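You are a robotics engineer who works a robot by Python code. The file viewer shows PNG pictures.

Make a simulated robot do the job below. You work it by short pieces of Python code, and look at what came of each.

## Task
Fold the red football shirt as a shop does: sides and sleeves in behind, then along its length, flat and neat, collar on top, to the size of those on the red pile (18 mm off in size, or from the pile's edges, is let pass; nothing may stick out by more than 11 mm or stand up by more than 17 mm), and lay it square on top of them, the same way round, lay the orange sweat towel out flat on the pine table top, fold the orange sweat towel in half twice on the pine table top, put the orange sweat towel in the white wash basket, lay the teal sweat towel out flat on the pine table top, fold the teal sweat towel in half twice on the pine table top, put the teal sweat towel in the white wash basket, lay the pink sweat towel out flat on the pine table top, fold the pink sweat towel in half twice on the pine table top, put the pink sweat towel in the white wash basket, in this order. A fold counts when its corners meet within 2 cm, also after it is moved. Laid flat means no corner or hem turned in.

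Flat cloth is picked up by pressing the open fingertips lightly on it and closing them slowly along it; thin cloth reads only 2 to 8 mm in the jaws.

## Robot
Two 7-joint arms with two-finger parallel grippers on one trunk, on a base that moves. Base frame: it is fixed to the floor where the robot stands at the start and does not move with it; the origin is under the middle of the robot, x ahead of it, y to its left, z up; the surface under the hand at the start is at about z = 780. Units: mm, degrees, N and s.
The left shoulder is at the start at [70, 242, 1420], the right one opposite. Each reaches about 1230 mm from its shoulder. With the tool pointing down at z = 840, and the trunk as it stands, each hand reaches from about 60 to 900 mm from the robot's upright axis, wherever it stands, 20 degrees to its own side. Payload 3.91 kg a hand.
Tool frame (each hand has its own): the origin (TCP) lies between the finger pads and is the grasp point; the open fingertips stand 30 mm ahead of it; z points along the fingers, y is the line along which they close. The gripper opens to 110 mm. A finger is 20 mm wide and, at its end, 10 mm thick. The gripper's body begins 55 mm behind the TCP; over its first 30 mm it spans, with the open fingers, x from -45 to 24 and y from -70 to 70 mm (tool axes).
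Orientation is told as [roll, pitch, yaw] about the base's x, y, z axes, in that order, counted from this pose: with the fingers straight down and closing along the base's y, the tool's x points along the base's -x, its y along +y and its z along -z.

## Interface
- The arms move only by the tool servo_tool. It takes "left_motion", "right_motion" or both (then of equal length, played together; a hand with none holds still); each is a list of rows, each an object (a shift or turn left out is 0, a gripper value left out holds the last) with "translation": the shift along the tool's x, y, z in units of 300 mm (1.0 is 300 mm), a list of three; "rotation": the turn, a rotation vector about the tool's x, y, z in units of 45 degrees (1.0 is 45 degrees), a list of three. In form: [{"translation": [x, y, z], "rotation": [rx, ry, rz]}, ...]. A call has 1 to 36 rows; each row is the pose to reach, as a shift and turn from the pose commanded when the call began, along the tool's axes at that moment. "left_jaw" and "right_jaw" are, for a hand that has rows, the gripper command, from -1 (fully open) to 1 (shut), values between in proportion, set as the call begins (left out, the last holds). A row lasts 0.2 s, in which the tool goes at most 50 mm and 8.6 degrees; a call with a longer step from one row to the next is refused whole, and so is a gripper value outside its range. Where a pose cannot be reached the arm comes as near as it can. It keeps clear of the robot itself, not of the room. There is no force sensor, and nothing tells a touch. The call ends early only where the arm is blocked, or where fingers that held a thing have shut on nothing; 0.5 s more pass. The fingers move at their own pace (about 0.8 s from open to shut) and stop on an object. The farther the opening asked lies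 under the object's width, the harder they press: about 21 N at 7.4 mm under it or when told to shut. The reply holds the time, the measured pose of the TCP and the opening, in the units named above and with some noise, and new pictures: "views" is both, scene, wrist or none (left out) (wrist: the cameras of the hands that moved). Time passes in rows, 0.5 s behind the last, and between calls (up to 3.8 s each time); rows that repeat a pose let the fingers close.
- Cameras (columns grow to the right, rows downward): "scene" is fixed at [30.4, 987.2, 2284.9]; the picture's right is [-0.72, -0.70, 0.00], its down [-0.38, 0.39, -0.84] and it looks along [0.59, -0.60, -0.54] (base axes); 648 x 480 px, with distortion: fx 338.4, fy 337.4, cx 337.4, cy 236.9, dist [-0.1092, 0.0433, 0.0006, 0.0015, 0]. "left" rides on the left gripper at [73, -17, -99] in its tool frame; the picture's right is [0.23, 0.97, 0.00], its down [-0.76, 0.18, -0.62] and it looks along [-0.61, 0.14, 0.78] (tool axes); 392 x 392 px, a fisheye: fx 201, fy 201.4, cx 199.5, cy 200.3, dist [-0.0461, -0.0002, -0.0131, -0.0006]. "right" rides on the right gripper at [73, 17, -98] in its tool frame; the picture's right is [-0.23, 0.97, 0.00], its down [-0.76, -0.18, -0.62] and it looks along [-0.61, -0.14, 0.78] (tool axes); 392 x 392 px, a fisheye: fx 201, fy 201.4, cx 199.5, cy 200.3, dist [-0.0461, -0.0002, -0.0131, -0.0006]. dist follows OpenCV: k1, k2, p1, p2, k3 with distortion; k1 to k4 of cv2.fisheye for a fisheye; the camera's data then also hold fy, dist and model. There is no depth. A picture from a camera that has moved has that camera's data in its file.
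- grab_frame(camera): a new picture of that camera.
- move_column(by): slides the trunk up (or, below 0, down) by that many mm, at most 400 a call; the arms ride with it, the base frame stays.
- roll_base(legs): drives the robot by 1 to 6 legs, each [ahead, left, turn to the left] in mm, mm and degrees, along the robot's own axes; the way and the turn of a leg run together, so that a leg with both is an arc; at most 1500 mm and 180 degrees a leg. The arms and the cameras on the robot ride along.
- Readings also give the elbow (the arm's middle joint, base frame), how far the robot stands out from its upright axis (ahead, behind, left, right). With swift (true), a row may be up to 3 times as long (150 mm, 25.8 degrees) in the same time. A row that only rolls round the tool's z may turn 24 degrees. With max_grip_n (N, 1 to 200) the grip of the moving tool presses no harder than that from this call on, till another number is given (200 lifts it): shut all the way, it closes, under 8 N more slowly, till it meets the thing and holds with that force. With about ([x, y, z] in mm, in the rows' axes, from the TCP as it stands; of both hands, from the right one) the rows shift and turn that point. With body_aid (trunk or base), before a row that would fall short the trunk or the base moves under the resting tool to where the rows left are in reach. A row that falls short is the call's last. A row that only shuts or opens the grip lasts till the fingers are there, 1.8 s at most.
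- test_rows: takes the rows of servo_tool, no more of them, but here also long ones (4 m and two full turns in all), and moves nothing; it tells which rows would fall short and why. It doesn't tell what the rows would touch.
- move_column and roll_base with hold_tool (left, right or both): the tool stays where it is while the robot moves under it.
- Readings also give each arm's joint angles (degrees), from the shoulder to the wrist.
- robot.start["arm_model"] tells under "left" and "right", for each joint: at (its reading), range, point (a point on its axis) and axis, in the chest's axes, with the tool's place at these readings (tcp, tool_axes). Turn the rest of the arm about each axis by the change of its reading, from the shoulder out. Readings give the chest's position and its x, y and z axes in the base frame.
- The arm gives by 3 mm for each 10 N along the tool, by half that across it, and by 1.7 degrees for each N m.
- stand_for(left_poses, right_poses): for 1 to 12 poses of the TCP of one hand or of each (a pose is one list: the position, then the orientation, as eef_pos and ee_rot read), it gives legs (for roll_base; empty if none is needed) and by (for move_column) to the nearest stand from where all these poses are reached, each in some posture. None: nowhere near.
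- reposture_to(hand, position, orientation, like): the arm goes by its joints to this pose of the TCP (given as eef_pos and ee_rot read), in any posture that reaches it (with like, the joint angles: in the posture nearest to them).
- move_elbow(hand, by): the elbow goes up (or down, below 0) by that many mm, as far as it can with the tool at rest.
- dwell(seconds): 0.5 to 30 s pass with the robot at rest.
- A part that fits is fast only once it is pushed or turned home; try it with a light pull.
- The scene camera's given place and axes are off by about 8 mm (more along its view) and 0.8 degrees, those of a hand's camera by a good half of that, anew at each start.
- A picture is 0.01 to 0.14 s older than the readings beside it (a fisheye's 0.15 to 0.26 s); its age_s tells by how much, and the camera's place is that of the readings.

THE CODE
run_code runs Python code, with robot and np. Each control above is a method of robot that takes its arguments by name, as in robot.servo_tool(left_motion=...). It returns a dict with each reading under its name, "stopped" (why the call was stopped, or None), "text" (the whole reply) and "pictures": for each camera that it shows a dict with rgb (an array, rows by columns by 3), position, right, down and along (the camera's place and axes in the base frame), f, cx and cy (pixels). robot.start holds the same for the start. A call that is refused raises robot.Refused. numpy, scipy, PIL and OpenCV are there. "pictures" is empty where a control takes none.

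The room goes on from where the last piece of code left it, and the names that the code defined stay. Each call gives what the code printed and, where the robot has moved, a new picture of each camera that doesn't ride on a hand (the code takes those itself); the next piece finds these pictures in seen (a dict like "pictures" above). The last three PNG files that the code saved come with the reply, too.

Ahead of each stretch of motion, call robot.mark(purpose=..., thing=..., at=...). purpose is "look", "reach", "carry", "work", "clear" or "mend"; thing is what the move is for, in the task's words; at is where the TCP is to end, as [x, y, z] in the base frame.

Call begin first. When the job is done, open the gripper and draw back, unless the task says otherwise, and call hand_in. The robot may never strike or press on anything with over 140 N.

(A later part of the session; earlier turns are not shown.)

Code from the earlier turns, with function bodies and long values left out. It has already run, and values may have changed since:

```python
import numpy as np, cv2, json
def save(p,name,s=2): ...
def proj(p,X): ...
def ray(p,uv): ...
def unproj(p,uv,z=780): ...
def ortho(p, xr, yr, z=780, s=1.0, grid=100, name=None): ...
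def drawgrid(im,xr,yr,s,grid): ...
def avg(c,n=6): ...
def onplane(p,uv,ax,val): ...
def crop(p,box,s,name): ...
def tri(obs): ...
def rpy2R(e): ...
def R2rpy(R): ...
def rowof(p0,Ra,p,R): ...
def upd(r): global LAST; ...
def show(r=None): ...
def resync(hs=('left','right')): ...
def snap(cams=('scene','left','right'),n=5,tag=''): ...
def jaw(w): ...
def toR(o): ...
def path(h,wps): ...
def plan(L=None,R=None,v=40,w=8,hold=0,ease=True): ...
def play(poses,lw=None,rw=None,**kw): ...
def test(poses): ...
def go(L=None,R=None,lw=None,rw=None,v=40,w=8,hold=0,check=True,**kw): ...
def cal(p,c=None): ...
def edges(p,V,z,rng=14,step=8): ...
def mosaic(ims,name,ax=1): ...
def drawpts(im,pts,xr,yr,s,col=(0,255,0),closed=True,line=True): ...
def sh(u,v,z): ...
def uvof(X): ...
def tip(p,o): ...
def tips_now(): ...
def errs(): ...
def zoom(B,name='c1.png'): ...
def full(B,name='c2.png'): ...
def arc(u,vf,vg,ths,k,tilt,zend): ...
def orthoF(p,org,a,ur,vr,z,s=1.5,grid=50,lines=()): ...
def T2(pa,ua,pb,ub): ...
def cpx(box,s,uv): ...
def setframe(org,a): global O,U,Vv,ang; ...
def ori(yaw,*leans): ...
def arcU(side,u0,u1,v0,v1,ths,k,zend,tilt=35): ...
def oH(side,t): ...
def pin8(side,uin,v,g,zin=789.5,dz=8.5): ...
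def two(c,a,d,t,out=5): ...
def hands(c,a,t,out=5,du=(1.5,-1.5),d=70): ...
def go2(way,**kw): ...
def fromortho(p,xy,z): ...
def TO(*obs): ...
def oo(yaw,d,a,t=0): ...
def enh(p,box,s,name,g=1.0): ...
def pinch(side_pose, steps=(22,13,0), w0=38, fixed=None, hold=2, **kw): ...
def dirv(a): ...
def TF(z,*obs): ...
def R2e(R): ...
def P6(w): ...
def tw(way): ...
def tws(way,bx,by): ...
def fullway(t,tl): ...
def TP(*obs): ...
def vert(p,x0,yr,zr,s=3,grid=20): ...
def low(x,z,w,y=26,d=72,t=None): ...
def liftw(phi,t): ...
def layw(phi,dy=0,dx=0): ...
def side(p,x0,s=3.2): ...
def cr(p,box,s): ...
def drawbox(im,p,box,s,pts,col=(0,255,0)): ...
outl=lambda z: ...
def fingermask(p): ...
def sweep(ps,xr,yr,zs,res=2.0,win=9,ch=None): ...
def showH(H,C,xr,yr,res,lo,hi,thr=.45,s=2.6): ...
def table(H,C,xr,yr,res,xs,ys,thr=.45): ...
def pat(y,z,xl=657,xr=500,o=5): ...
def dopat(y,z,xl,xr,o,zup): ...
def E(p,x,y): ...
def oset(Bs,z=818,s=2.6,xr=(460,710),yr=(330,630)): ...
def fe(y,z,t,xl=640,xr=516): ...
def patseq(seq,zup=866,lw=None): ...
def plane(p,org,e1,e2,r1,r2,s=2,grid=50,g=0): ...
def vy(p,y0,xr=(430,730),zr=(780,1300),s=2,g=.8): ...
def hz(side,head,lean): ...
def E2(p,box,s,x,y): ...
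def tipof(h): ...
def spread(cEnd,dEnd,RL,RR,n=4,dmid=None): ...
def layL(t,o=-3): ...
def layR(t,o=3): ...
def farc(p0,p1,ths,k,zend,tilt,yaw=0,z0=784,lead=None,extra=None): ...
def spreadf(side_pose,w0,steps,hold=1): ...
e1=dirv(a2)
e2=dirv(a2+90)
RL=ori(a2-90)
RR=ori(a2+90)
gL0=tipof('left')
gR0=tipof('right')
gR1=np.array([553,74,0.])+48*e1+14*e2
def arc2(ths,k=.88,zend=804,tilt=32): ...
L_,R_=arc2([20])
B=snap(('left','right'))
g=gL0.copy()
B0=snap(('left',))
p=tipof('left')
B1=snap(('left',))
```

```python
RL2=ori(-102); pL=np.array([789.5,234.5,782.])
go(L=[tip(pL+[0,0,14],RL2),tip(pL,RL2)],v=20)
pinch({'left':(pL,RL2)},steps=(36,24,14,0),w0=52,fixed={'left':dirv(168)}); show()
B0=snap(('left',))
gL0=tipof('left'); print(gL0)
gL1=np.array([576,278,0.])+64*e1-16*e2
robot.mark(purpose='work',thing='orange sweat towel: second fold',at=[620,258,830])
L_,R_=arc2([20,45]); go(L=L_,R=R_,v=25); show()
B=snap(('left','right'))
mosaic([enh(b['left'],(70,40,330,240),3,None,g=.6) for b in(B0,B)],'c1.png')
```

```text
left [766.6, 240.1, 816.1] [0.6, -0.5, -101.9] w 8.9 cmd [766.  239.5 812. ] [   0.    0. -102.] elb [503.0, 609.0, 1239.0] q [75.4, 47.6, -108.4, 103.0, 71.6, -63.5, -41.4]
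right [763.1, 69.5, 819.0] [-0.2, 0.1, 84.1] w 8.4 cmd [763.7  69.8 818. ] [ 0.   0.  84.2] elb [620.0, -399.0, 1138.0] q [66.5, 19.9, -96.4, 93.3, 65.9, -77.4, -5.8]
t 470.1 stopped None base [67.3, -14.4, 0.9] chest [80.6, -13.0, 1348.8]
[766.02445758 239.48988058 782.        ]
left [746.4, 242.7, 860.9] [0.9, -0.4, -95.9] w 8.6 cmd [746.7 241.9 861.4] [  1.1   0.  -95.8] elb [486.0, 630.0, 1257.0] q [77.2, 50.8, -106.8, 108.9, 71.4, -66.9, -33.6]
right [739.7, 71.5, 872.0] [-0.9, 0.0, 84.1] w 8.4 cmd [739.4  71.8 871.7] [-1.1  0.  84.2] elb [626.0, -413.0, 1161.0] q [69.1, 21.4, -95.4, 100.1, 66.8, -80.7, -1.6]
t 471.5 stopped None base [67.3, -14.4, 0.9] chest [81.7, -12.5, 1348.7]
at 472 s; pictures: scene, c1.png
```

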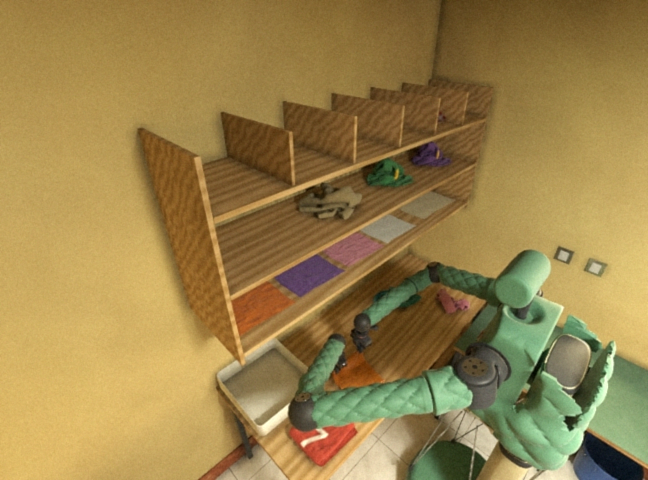

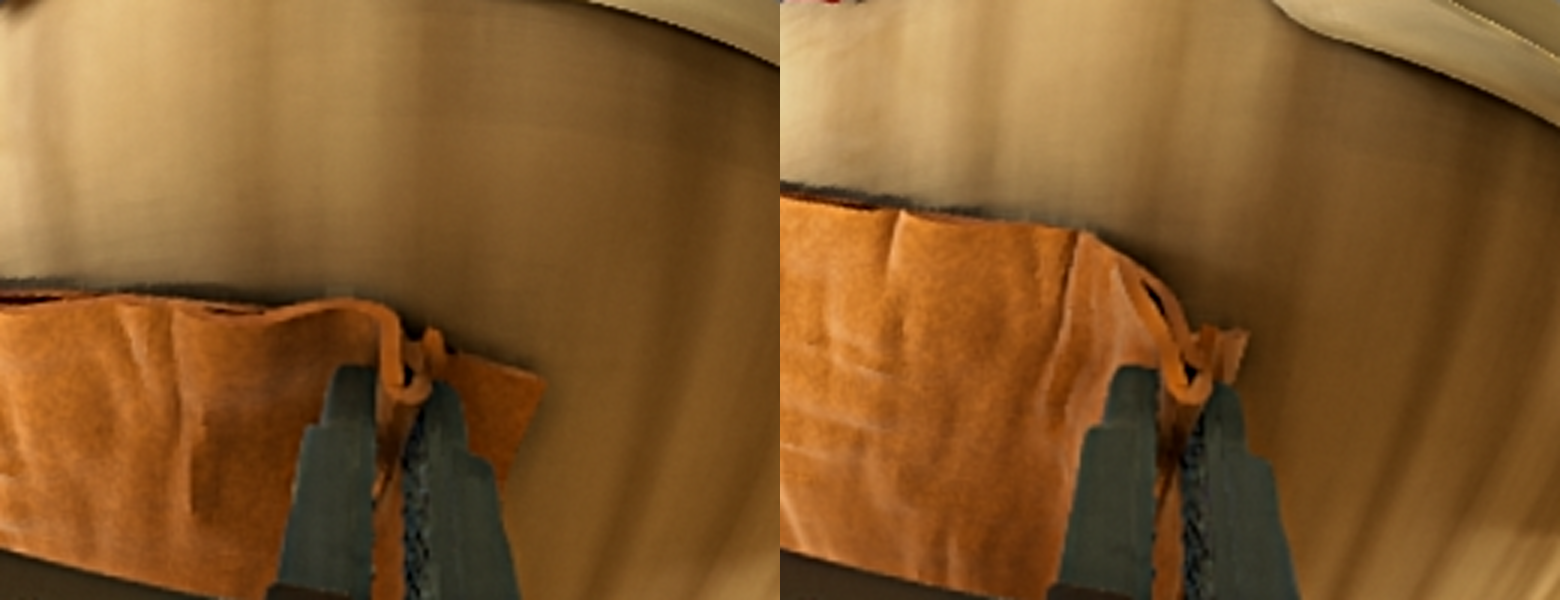

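```python
L_,R_=arc2([70,100,130,155]); go(L=L_,R=R_,v=25); show()
B=snap(('left','right'))
mosaic([enh(B[h],(70,40,330,240),3,None,g=.6) for h in('left','right')],'c1.png')
mosaic([orthoF(B['left'],(0,0),0,(540,740),(160,320),787,s=4,grid=20),orthoF(B['right'],(0,0),0,(520,720),(20,180),787,s=4,grid=20)],'c2.png')
print(tipof('left'),tipof('right'),gL1,gR1)
```

```text
left [629.3, 255.7, 853.0] [26.3, -0.6, -96.0] w 8.4 cmd [630.8 256.2 852.5] [ 26.3   0.  -95.8] elb [384.0, 694.0, 1232.0] q [67.8, 62.3, -108.8, 128.9, 27.3, -60.8, -9.2]
right [596.3, 84.1, 860.0] [-26.3, -0.2, 84.3] w 7.8 cmd [596.5  83.8 858.7] [-26.3   0.   84.2] elb [621.0, -388.0, 1134.0] q [66.9, 18.5, -107.2, 119.2, 33.9, -91.5, 25.0]
t 473.6 stopped None base [67.3, -14.4, 0.9] chest [78.8, -11.6, 1348.9]
[644.05031368 254.85893911 825.62314086] [609.73430794  82.45464024 831.77020097] [638.05546461 255.61430564   0.        ] [602.16906218  83.07762766   0.        ]
at 474 s; pictures: scene, c1.png, c2.png
```

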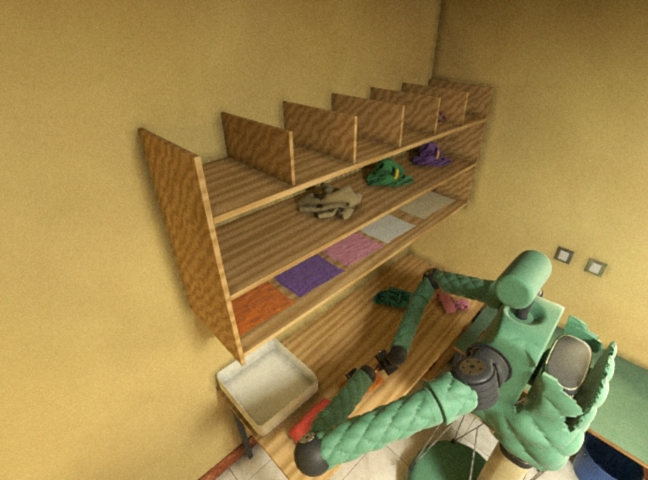

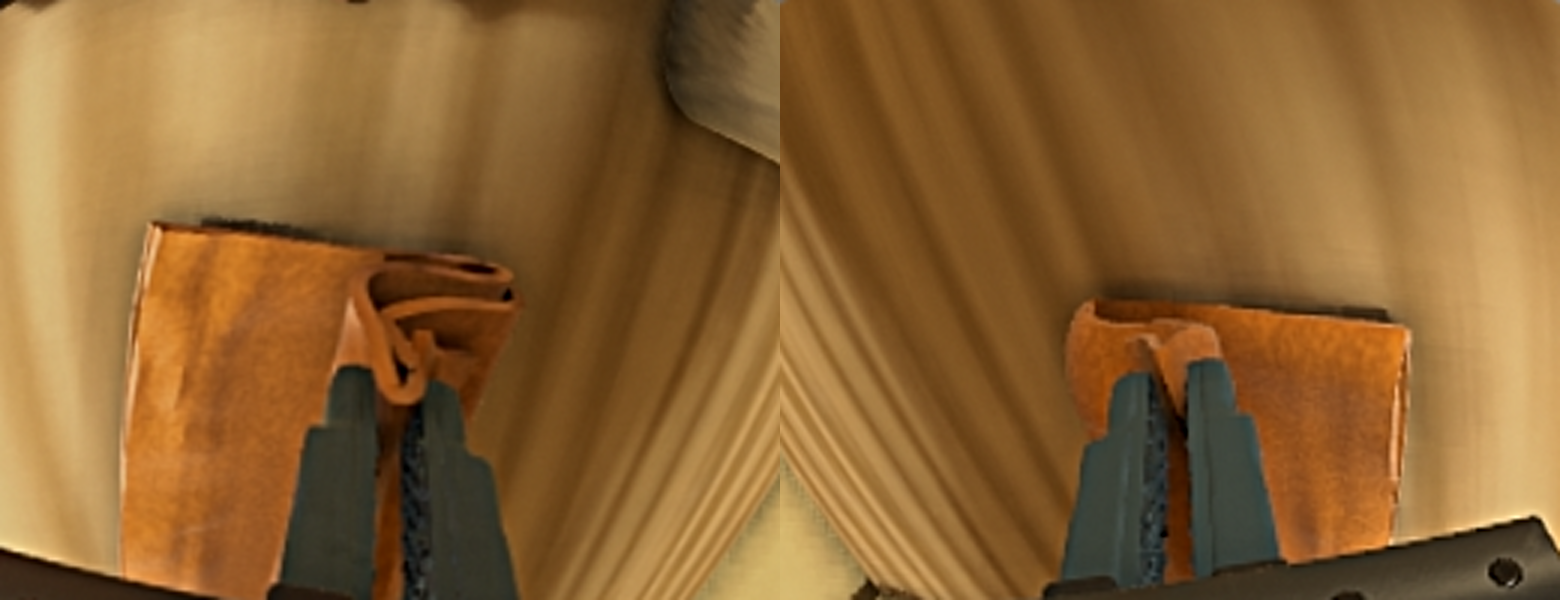

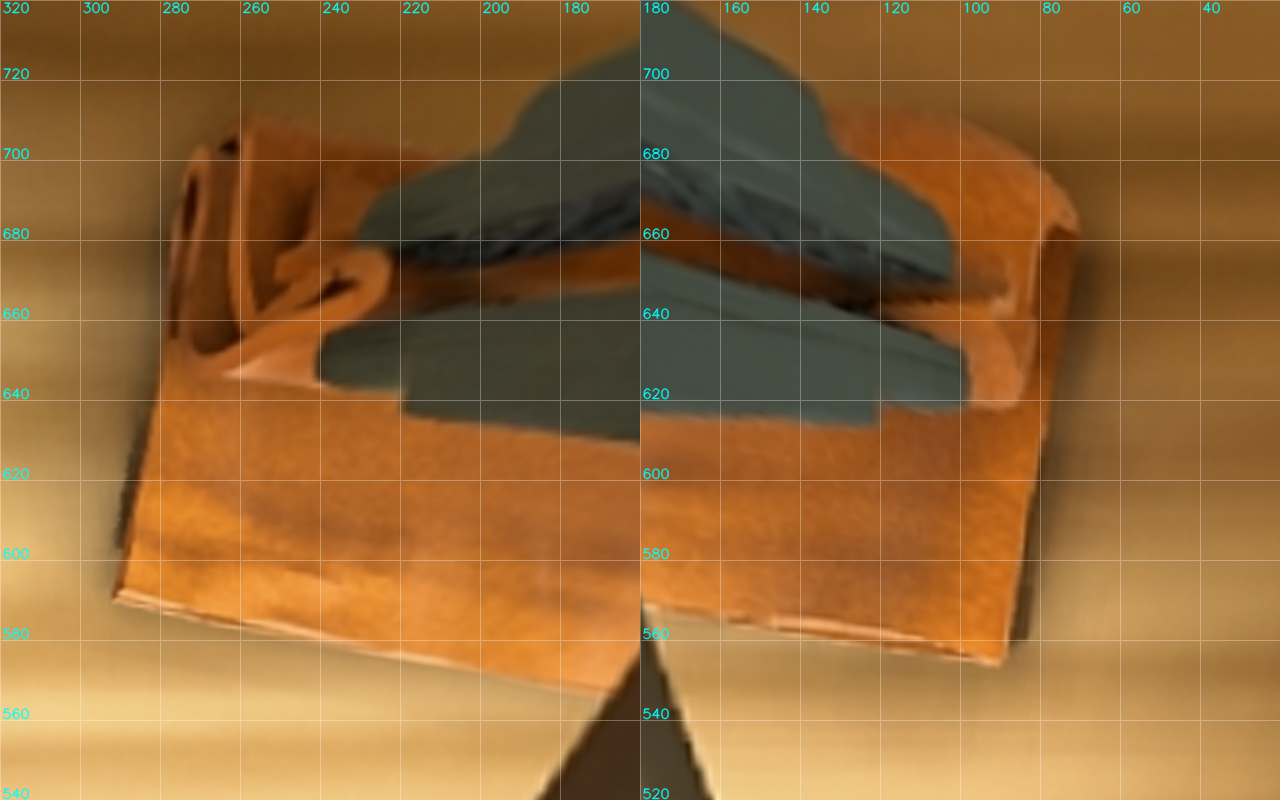

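```python
a2=-10; e1=dirv(a2); e2=dirv(a2+90)
def oF(side,t): return ori(a2-90*side,(a2+180,t))
go(L=[tip((655,258,820),oF(1,28)),tip((660,260,809),oF(1,30))],R=[tip((608,90,820),oF(-1,28)),tip((608,93,809),oF(-1,30))],v=15); show()
B=snap(('left','right'))
mosaic([enh(B[h],(70,40,330,240),3,None,g=.6) for h in('left','right')],'c1.png')
mosaic([orthoF(B['left'],(0,0),0,(540,740),(160,320),787,s=4,grid=20),orthoF(B['right'],(0,0),0,(520,720),(20,180),787,s=4,grid=20)],'c2.png')
```

```text
left [643.4, 262.8, 835.4] [29.9, -0.7, -100.3] w 8.4 cmd [645.2 262.6 835. ] [  30.    0. -100.] elb [378.0, 696.0, 1227.0] q [66.4, 62.7, -109.2, 126.4, 22.3, -55.2, -11.4]
right [592.9, 95.7, 837.0] [-29.9, -0.2, 80.2] w 7.6 cmd [593.2  95.6 835. ] [-30.   0.  80.] elb [619.0, -364.0, 1116.0] q [65.1, 15.8, -108.9, 116.5, 29.9, -94.4, 30.1]
t 474.5 stopped None base [67.3, -14.4, 0.9] chest [78.6, -11.1, 1349.4]
at 474 s; pictures: scene, c1.png, c2.png
```

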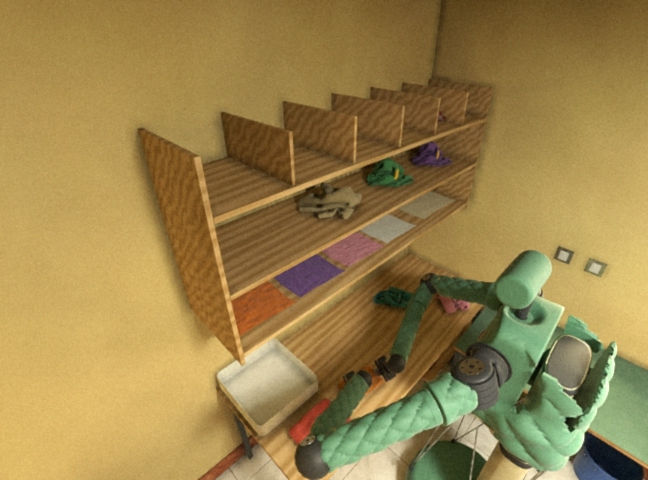

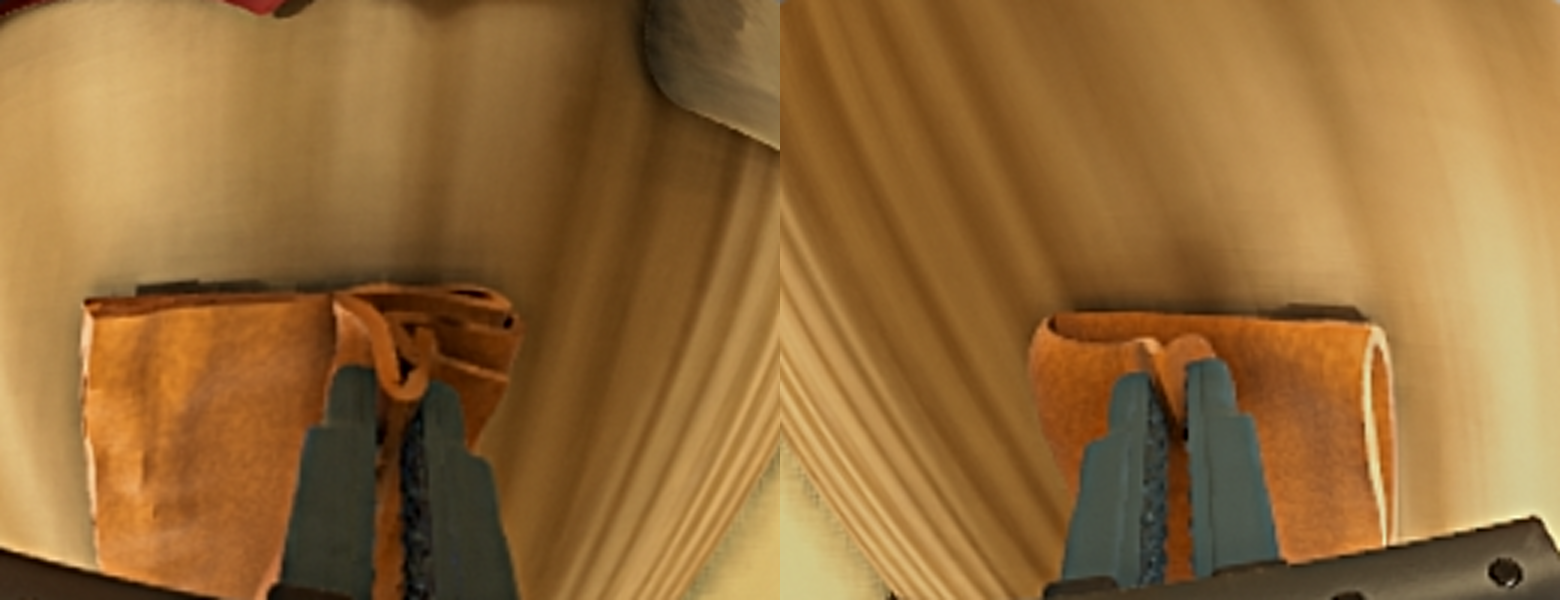

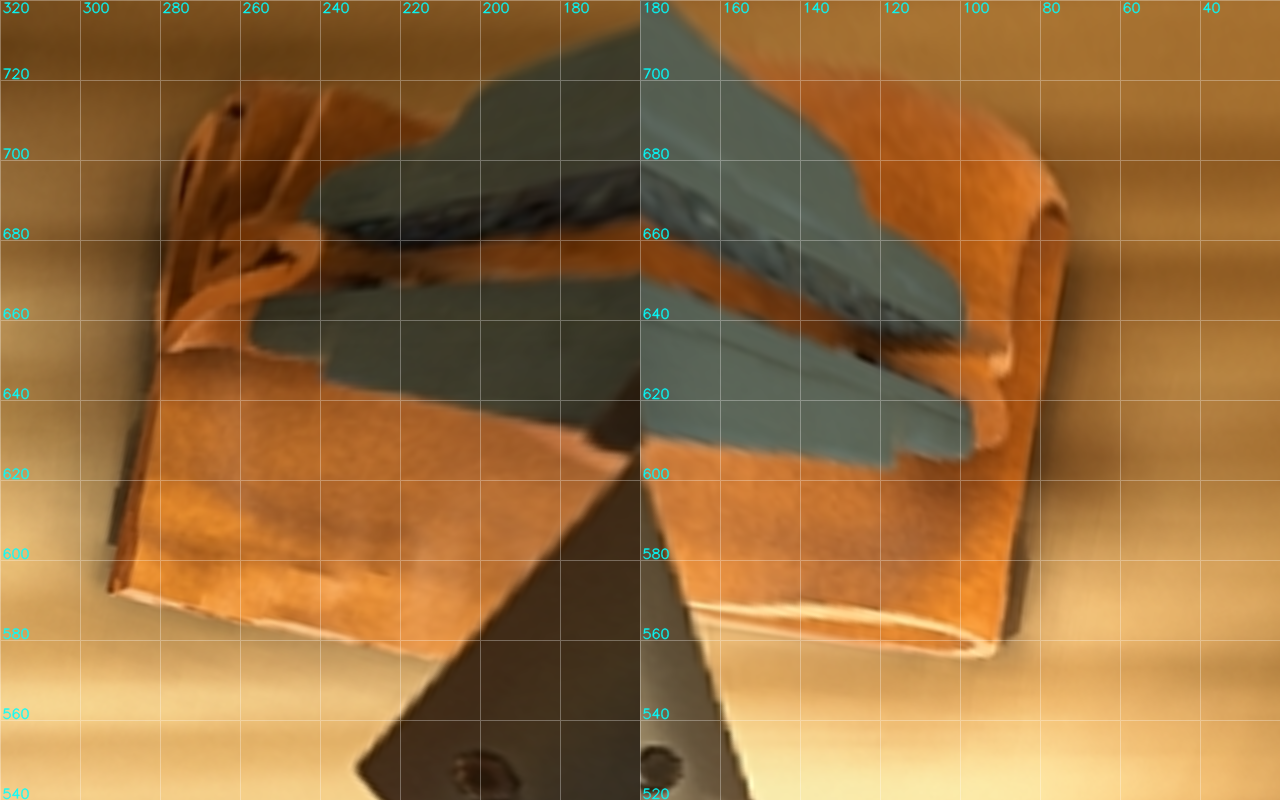

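```python
go(L=[tip((663,260,811),oF(1,28))],R=[tip((608,93,810),oF(-1,28))],v=15)
go(L=[tip(np.array([663,260,816.])-16*e1,oF(1,10))],R=[tip(np.array([608,93,815.])-16*e1,oF(-1,10))],lw=50,rw=46,v=15,hold=1); show()
B=snap(('left','right'))
mosaic([enh(B[h],(70,40,330,240),3,None,g=.6) for h in('left','right')],'c1.png')
mosaic([orthoF(B['left'],(0,0),0,(540,740),(160,320),790,s=4,grid=20),orthoF(B['right'],(0,0),0,(520,720),(20,180),790,s=4,grid=20)],'c2.png')
```

```text
left [642.6, 265.0, 844.1] [10.4, -0.5, -99.9] w 49.7 cmd [642.1 263.7 845.5] [  10.    0. -100.] elb [417.0, 680.0, 1256.0] q [74.8, 59.5, -112.1, 123.0, 51.7, -60.7, -24.9]
right [587.2, 96.4, 845.3] [-10.0, -0.1, 80.0] w 45.6 cmd [587.1  96.7 844.5] [-10.   0.  80.] elb [611.0, -392.0, 1114.0] q [64.0, 19.0, -101.5, 115.0, 49.2, -87.0, 22.1]
t 476.9 stopped None base [67.3, -14.4, 0.9] chest [79.3, -11.8, 1349.0]
at 477 s; pictures: scene, c1.png, c2.png
```

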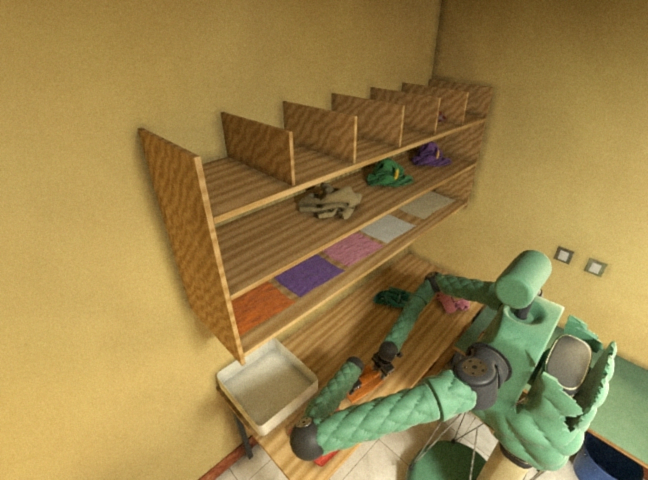

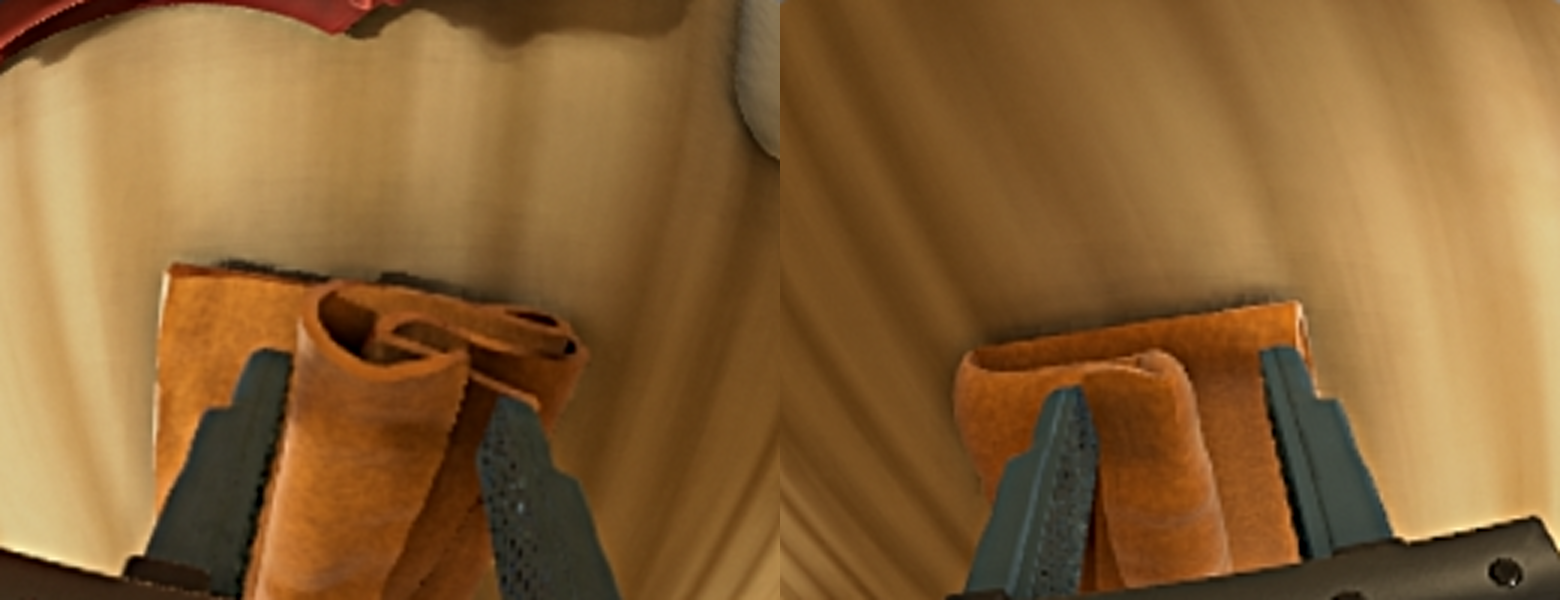

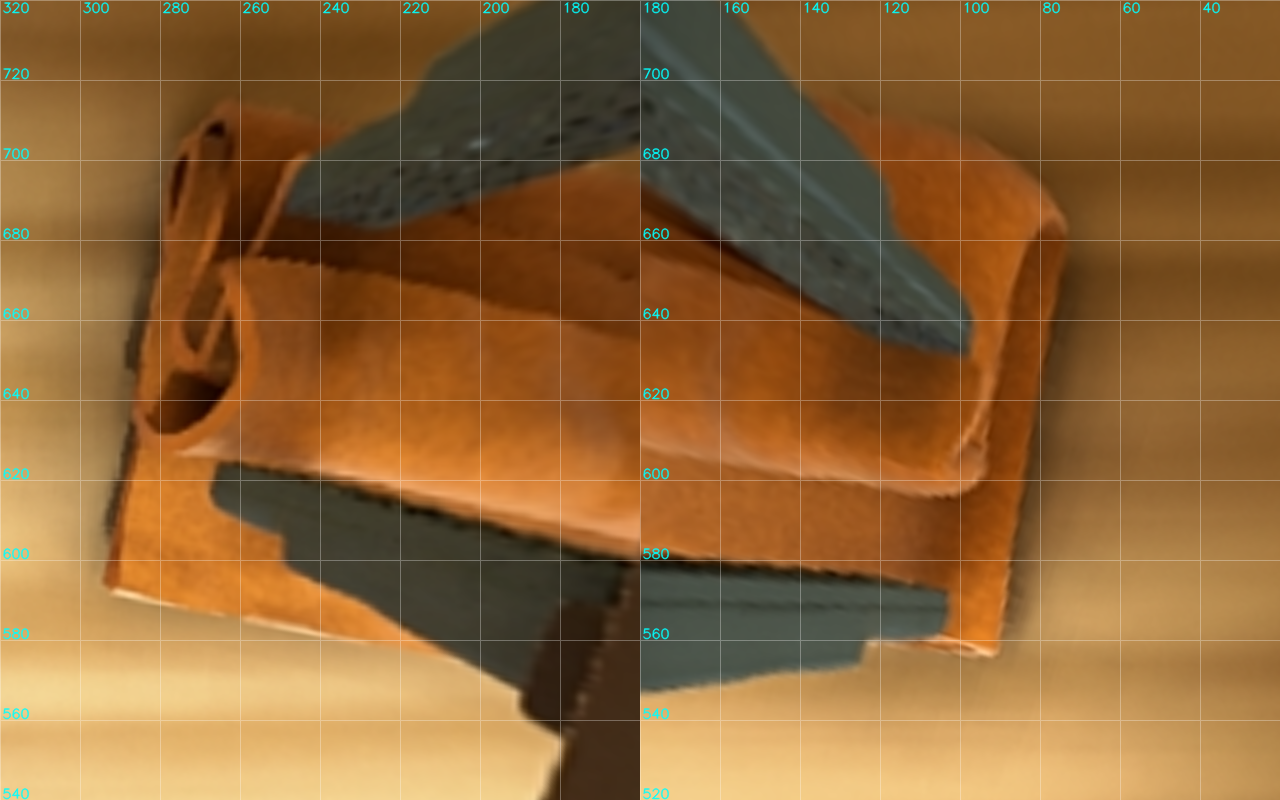

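```python
Bprev=B
robot.mark(purpose='work',thing='orange sweat towel: turn the hem out',at=[700,252,822])
def oS(side,t=5): return ori(a2-90*side,(a2,t))
a=tipof('left'); b=tipof('right')
go(L=[tip(a+[0,0,26],oF(1,4))],R=[tip(b+[0,0,24],oF(-1,4))],v=30)
go(L=[tip((700,252,838),oS(1))],R=[tip((646,100,832),oS(-1))],lw=0,rw=8,v=25); show()
B=snap(('left','right'))
mosaic([enh(b['left'],(70,40,330,240),3,None,g=.6) for b in(Bprev,B)],'c1.png')
mosaic([orthoF(B['left'],(0,0),0,(540,740),(160,320),800,s=4,grid=20),orthoF(B['right'],(0,0),0,(520,720),(20,180),800,s=4,grid=20)],'c2.png')
```

```text
left [702.6, 253.3, 867.4] [-4.7, -0.6, -100.2] w 0.0 cmd [702.6 251.5 867.9] [  -5.    0. -100.] elb [476.0, 641.0, 1273.0] q [79.8, 52.5, -110.4, 112.4, 76.0, -68.9, -37.9]
right [647.8, 99.0, 863.2] [5.1, 0.0, 80.1] w 7.3 cmd [648.6  99.5 861.9] [ 5.  0. 80.] elb [612.0, -401.0, 1122.0] q [64.4, 20.1, -94.2, 106.1, 67.7, -83.7, 8.4]
t 479.0 stopped None base [67.3, -14.4, 0.9] chest [80.7, -12.2, 1348.6]
at 479 s; pictures: scene, c1.png, c2.png
```

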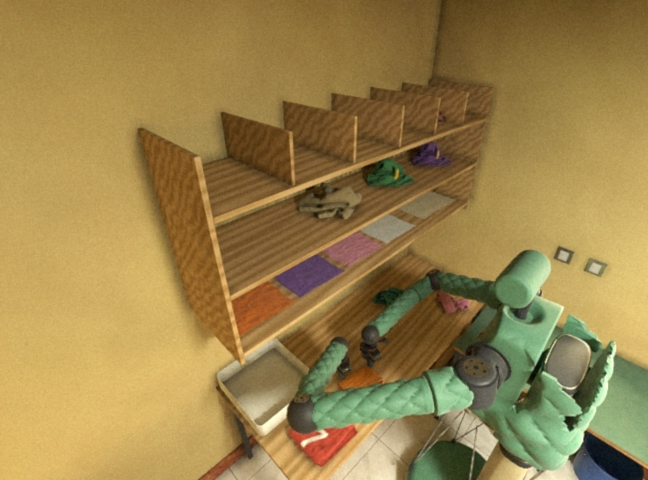

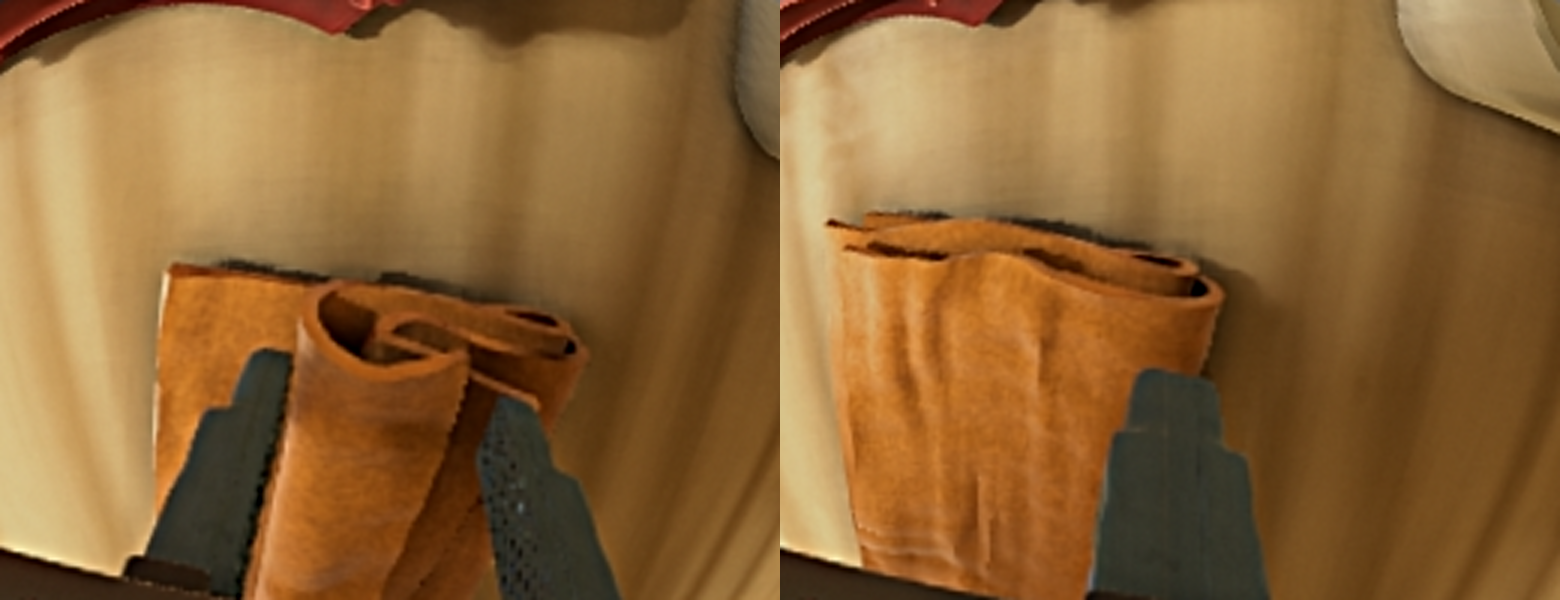

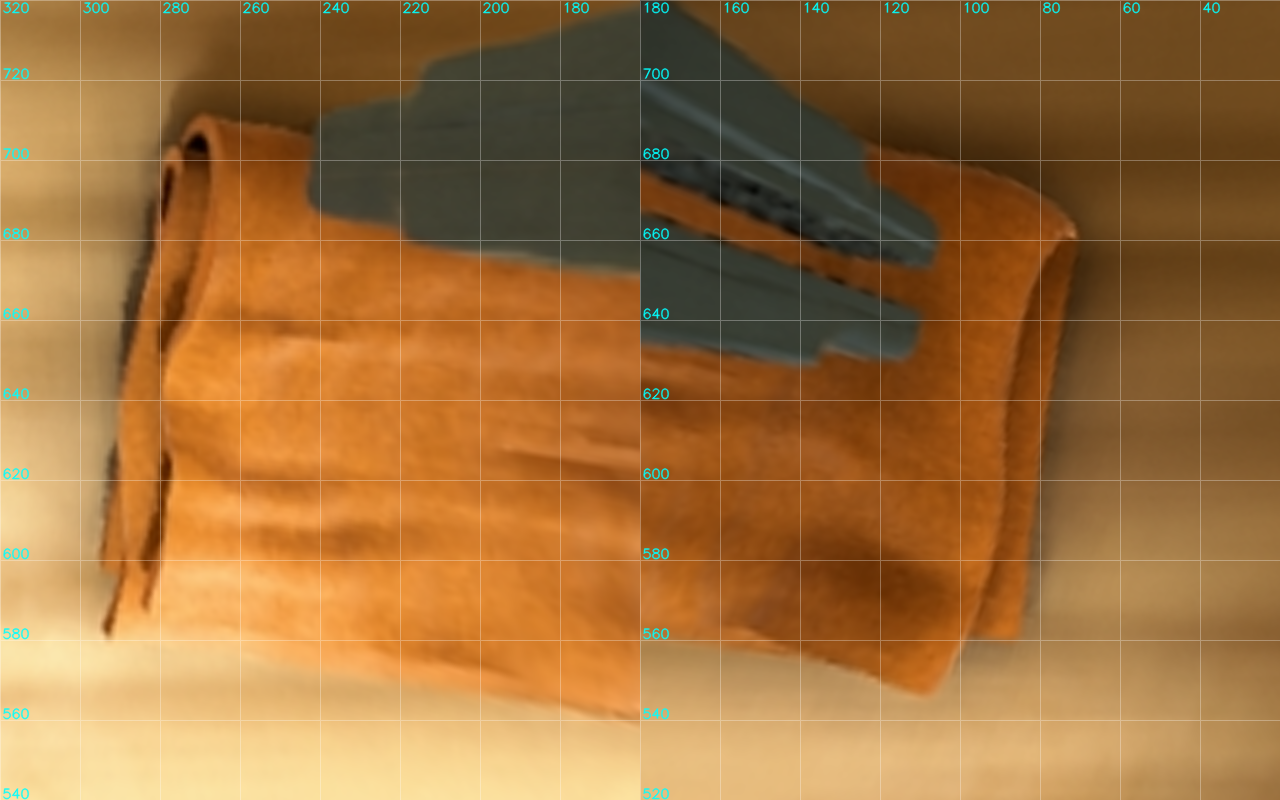

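```python
BA=B
robot.mark(purpose='work',thing='orange sweat towel: pat the corners down',at=[605,268,830])
go(L=[tip((604,262,832),ori(a2-90))],R=[tip((572,116,834),ori(a2+90))],lw=0,rw=0,v=30); show()
BB=snap(('left','right'))
def ob(p,xr,yr,z,s=8,grid=10): return orthoF(p,(0,0),0,xr,yr,z,s=s,grid=grid)
mosaic([ob(b['left'],(560,640),(255,315),790) for b in(BA,BB)]+[ob(b['right'],(525,605),(70,130),790) for b in(BA,BB)],'c1.png')
for b in(BA,BB): print([cal(b[h])['position'].round(0) for h in('left','right')])
```

```text
left [603.9, 263.4, 860.8] [0.2, -0.2, -100.0] w 0.0 cmd [604. 262. 862.] [   0.    0. -100.] elb [422.0, 680.0, 1269.0] q [77.4, 59.3, -113.4, 125.0, 62.6, -66.5, -27.9]
right [571.8, 115.5, 864.8] [0.2, 0.2, 80.0] w 0.0 cmd [572. 116. 864.] [ 0.  0. 80.] elb [612.0, -383.0, 1112.0] q [63.5, 18.1, -97.8, 113.7, 60.2, -86.1, 19.2]
t 480.4 stopped None base [67.4, -14.4, 0.9] chest [78.9, -11.3, 1349.7]
[array([707., 328., 966.]), array([627.,  25., 972.])]
[array([600., 339., 958.]), array([542.,  43., 973.])]
at 480 s; pictures: scene, c1.png
```

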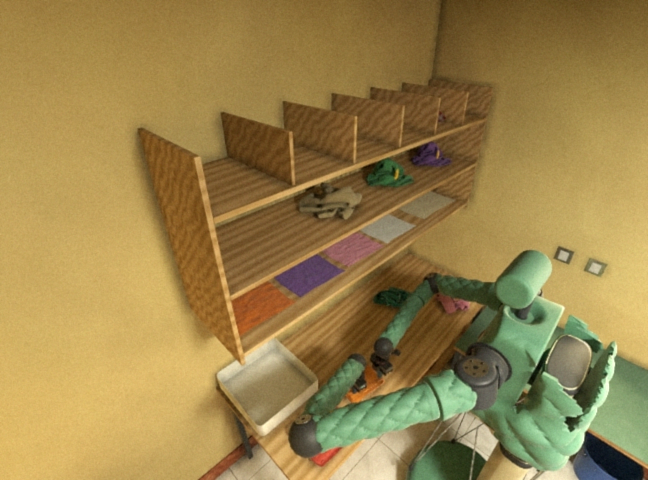

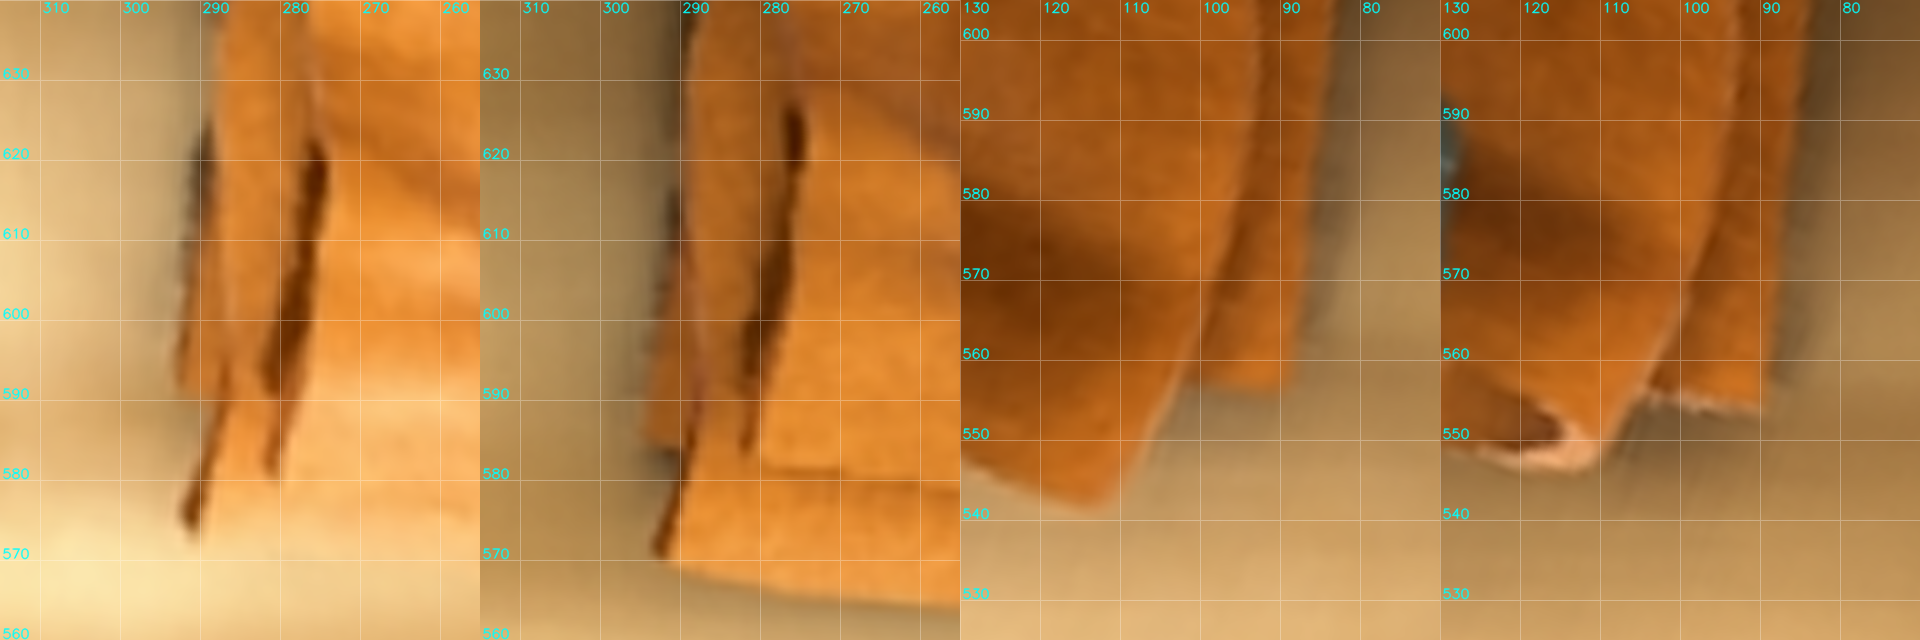

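View /workdir/runs/start0/c1.png

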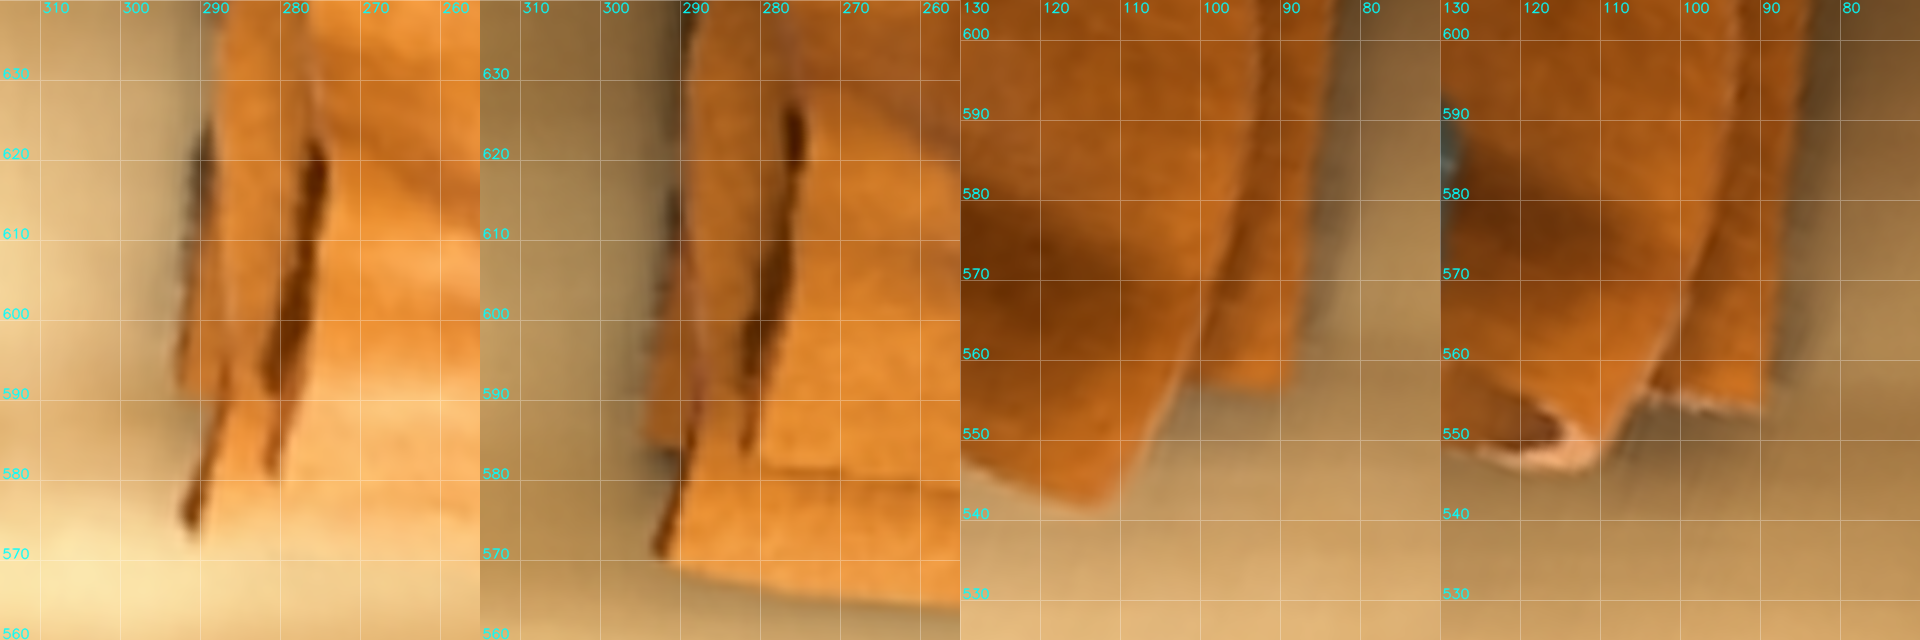

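```python
RL=ori(a2-90); RR=ori(a2+90)
sL=np.array([601,266,794.5]); sR=np.array([572,119,794.5])
go(L=[tip(sL+[0,0,12],RL),tip(sL,RL)],R=[tip(sR+[0,0,12],RR),tip(sR,RR)],v=20); show()
go(L=[tip(sL+5*e2,RL)],R=[tip(sR-16*e2+2*e1,RR)],v=5); show()
B0=snap(('left','right'))
go(L=[tip(sL+5*e2+[0,0,28],RL)],R=[tip(sR-16*e2+2*e1+[0,0,28],RR)],v=20)
B1=snap(('left','right'))
mosaic([ob(b['left'],(560,640),(255,315),790) for b in(B0,B1)]+[ob(b['right'],(525,605),(60,120),790) for b in(B0,B1)],'c1.png')
```

```text
left [601.4, 266.7, 824.3] [0.2, -0.3, -100.0] w 0.0 cmd [601.  266.  824.5] [   0.    0. -100.] elb [424.0, 675.0, 1252.0] q [74.3, 58.4, -114.0, 122.5, 60.0, -64.2, -27.9]
right [571.4, 118.1, 826.5] [0.1, -0.1, 80.0] w 0.0 cmd [572.  119.  824.5] [ 0.  0. 80.] elb [602.0, -379.0, 1093.0] q [61.3, 17.7, -99.3, 111.0, 57.4, -83.9, 18.2]
t 481.3 stopped None base [67.3, -14.4, 0.9] chest [79.0, -11.9, 1349.9]
left [602.3, 270.0, 824.2] [0.2, -0.4, -100.1] w 0.0 cmd [601.9 270.9 824.5] [   0.    0. -100.] elb [421.0, 677.0, 1253.0] q [74.4, 58.8, -113.9, 122.3, 60.3, -63.8, -28.6]
right [571.5, 102.2, 825.9] [0.1, -0.2, 80.0] w 0.0 cmd [571.2 102.9 824.5] [ 0.  0. 80.] elb [599.0, -395.0, 1094.0] q [61.3, 19.4, -99.4, 112.2, 57.1, -83.6, 17.8]
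t 482.6 stopped None base [67.3, -14.4, 0.9] chest [78.7, -12.2, 1349.7]
at 483 s; pictures: scene, c1.png
```

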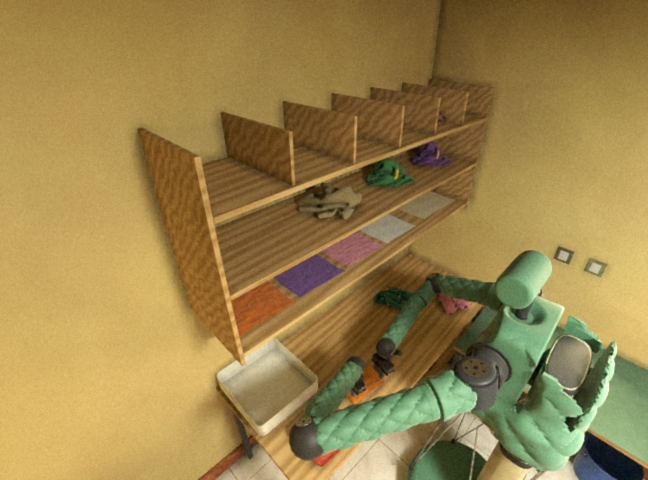

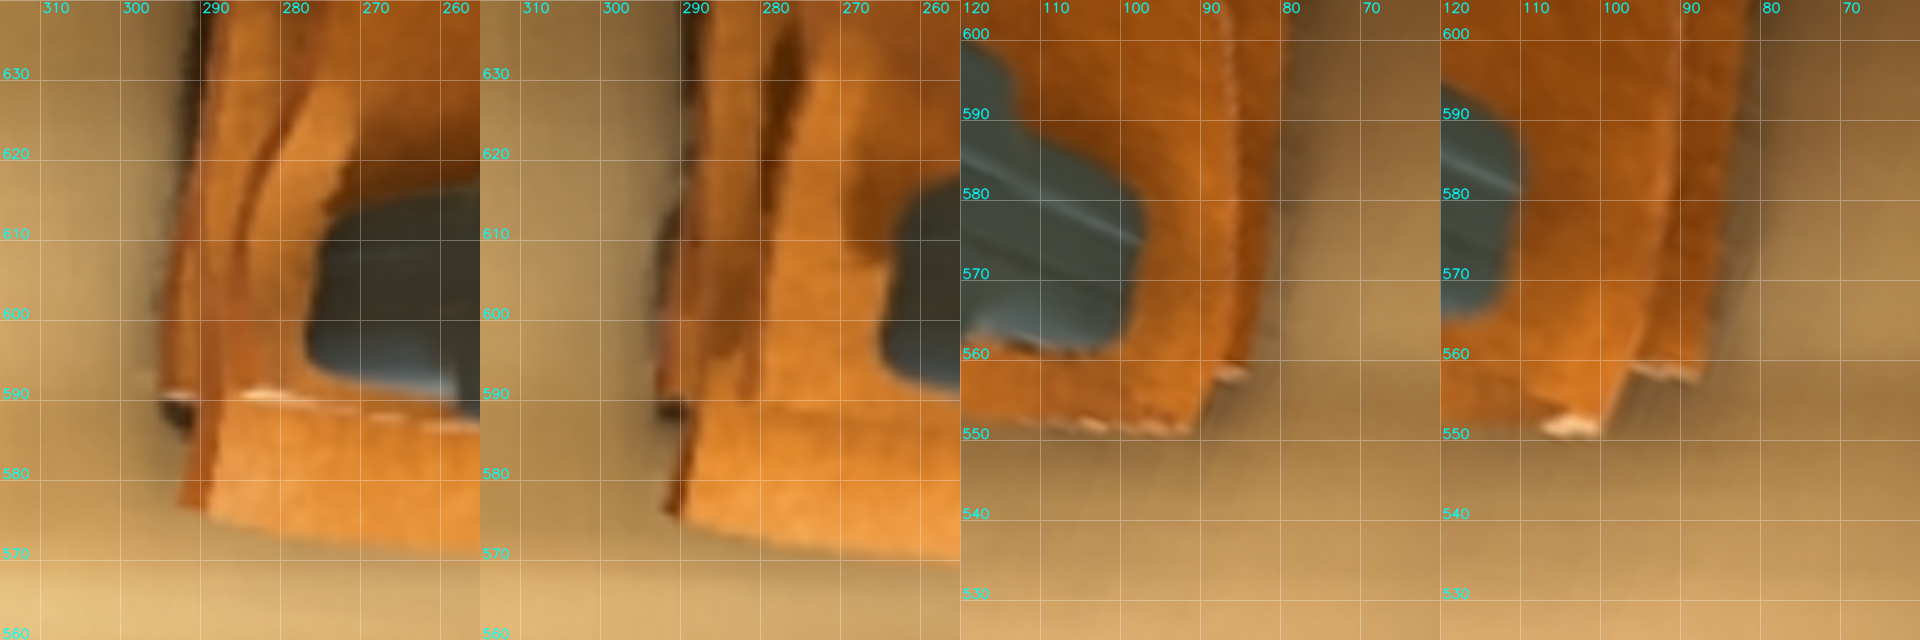

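```python
for (bx,by) in [(67.3,-14.4),(90,60),(110,130),(150,130)]:
  for xc,ycb in [(1000,500),(860,500)]:
    way=[[tip((680,262,935),RL),tip((650,100,935),RR)],[tip((xc-40,ycb+82,935),ori(-90)),tip((xc-40,ycb-82,935),ori(90))],[tip((xc,ycb+82,800),ori(-90,(0,8))),tip((xc,ycb-82,800),ori(90,(0,8)))]]
    print(bx,by,xc,tws(way,bx,by)[:260])
S=snap(('scene',))['scene']
mosaic([orthoF(S,(0,0),0,(700,1150),(280,740),z,s=1.6) for z in(783,870)],'c1.png')
```

```text
67.3 -14.4 1000 right hand would fall short: row 2, 3 (row 2: joint 2 at its end (1 is at the shoulder); short by 52.0 mm and 1.0 degrees; no clear posture reaches the last pose from here; it does with the base 141.0 mm ahead and 141.0 to the left and the trunk moved by -150.
67.3 -14.4 860 right hand would fall short: row 3 (row 3: joint 2 at its end (1 is at the shoulder); short by 83.0 mm and 5.0 degrees; the last pose is in reach with the trunk moved by -250.0 mm; with body_aid the robot looks for a place from which the rows are in reach)
90 60 1000 right hand would fall short: row 3 (row 3: joint 2 at its end (1 is at the shoulder); short by 104.0 mm and 6.0 degrees; no clear posture reaches the last pose from here; it does with the base 71.0 mm ahead and 71.0 to the left and the trunk moved by -300.0; w
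90 60 860 every row is in reach
110 130 1000 right hand would fall short: row 3 (row 3: joint 2 at its end (1 is at the shoulder); short by 11.0 mm and 1.0 degrees; the last pose is in reach with the trunk moved by -50.0 mm; with body_aid the robot looks for a place from which the rows are in reach)
110 130 860 every row is in reach
150 130 1000 every row is in reach
150 130 860 every row is in reach
at 483 s; pictures: scene, c1.png
```

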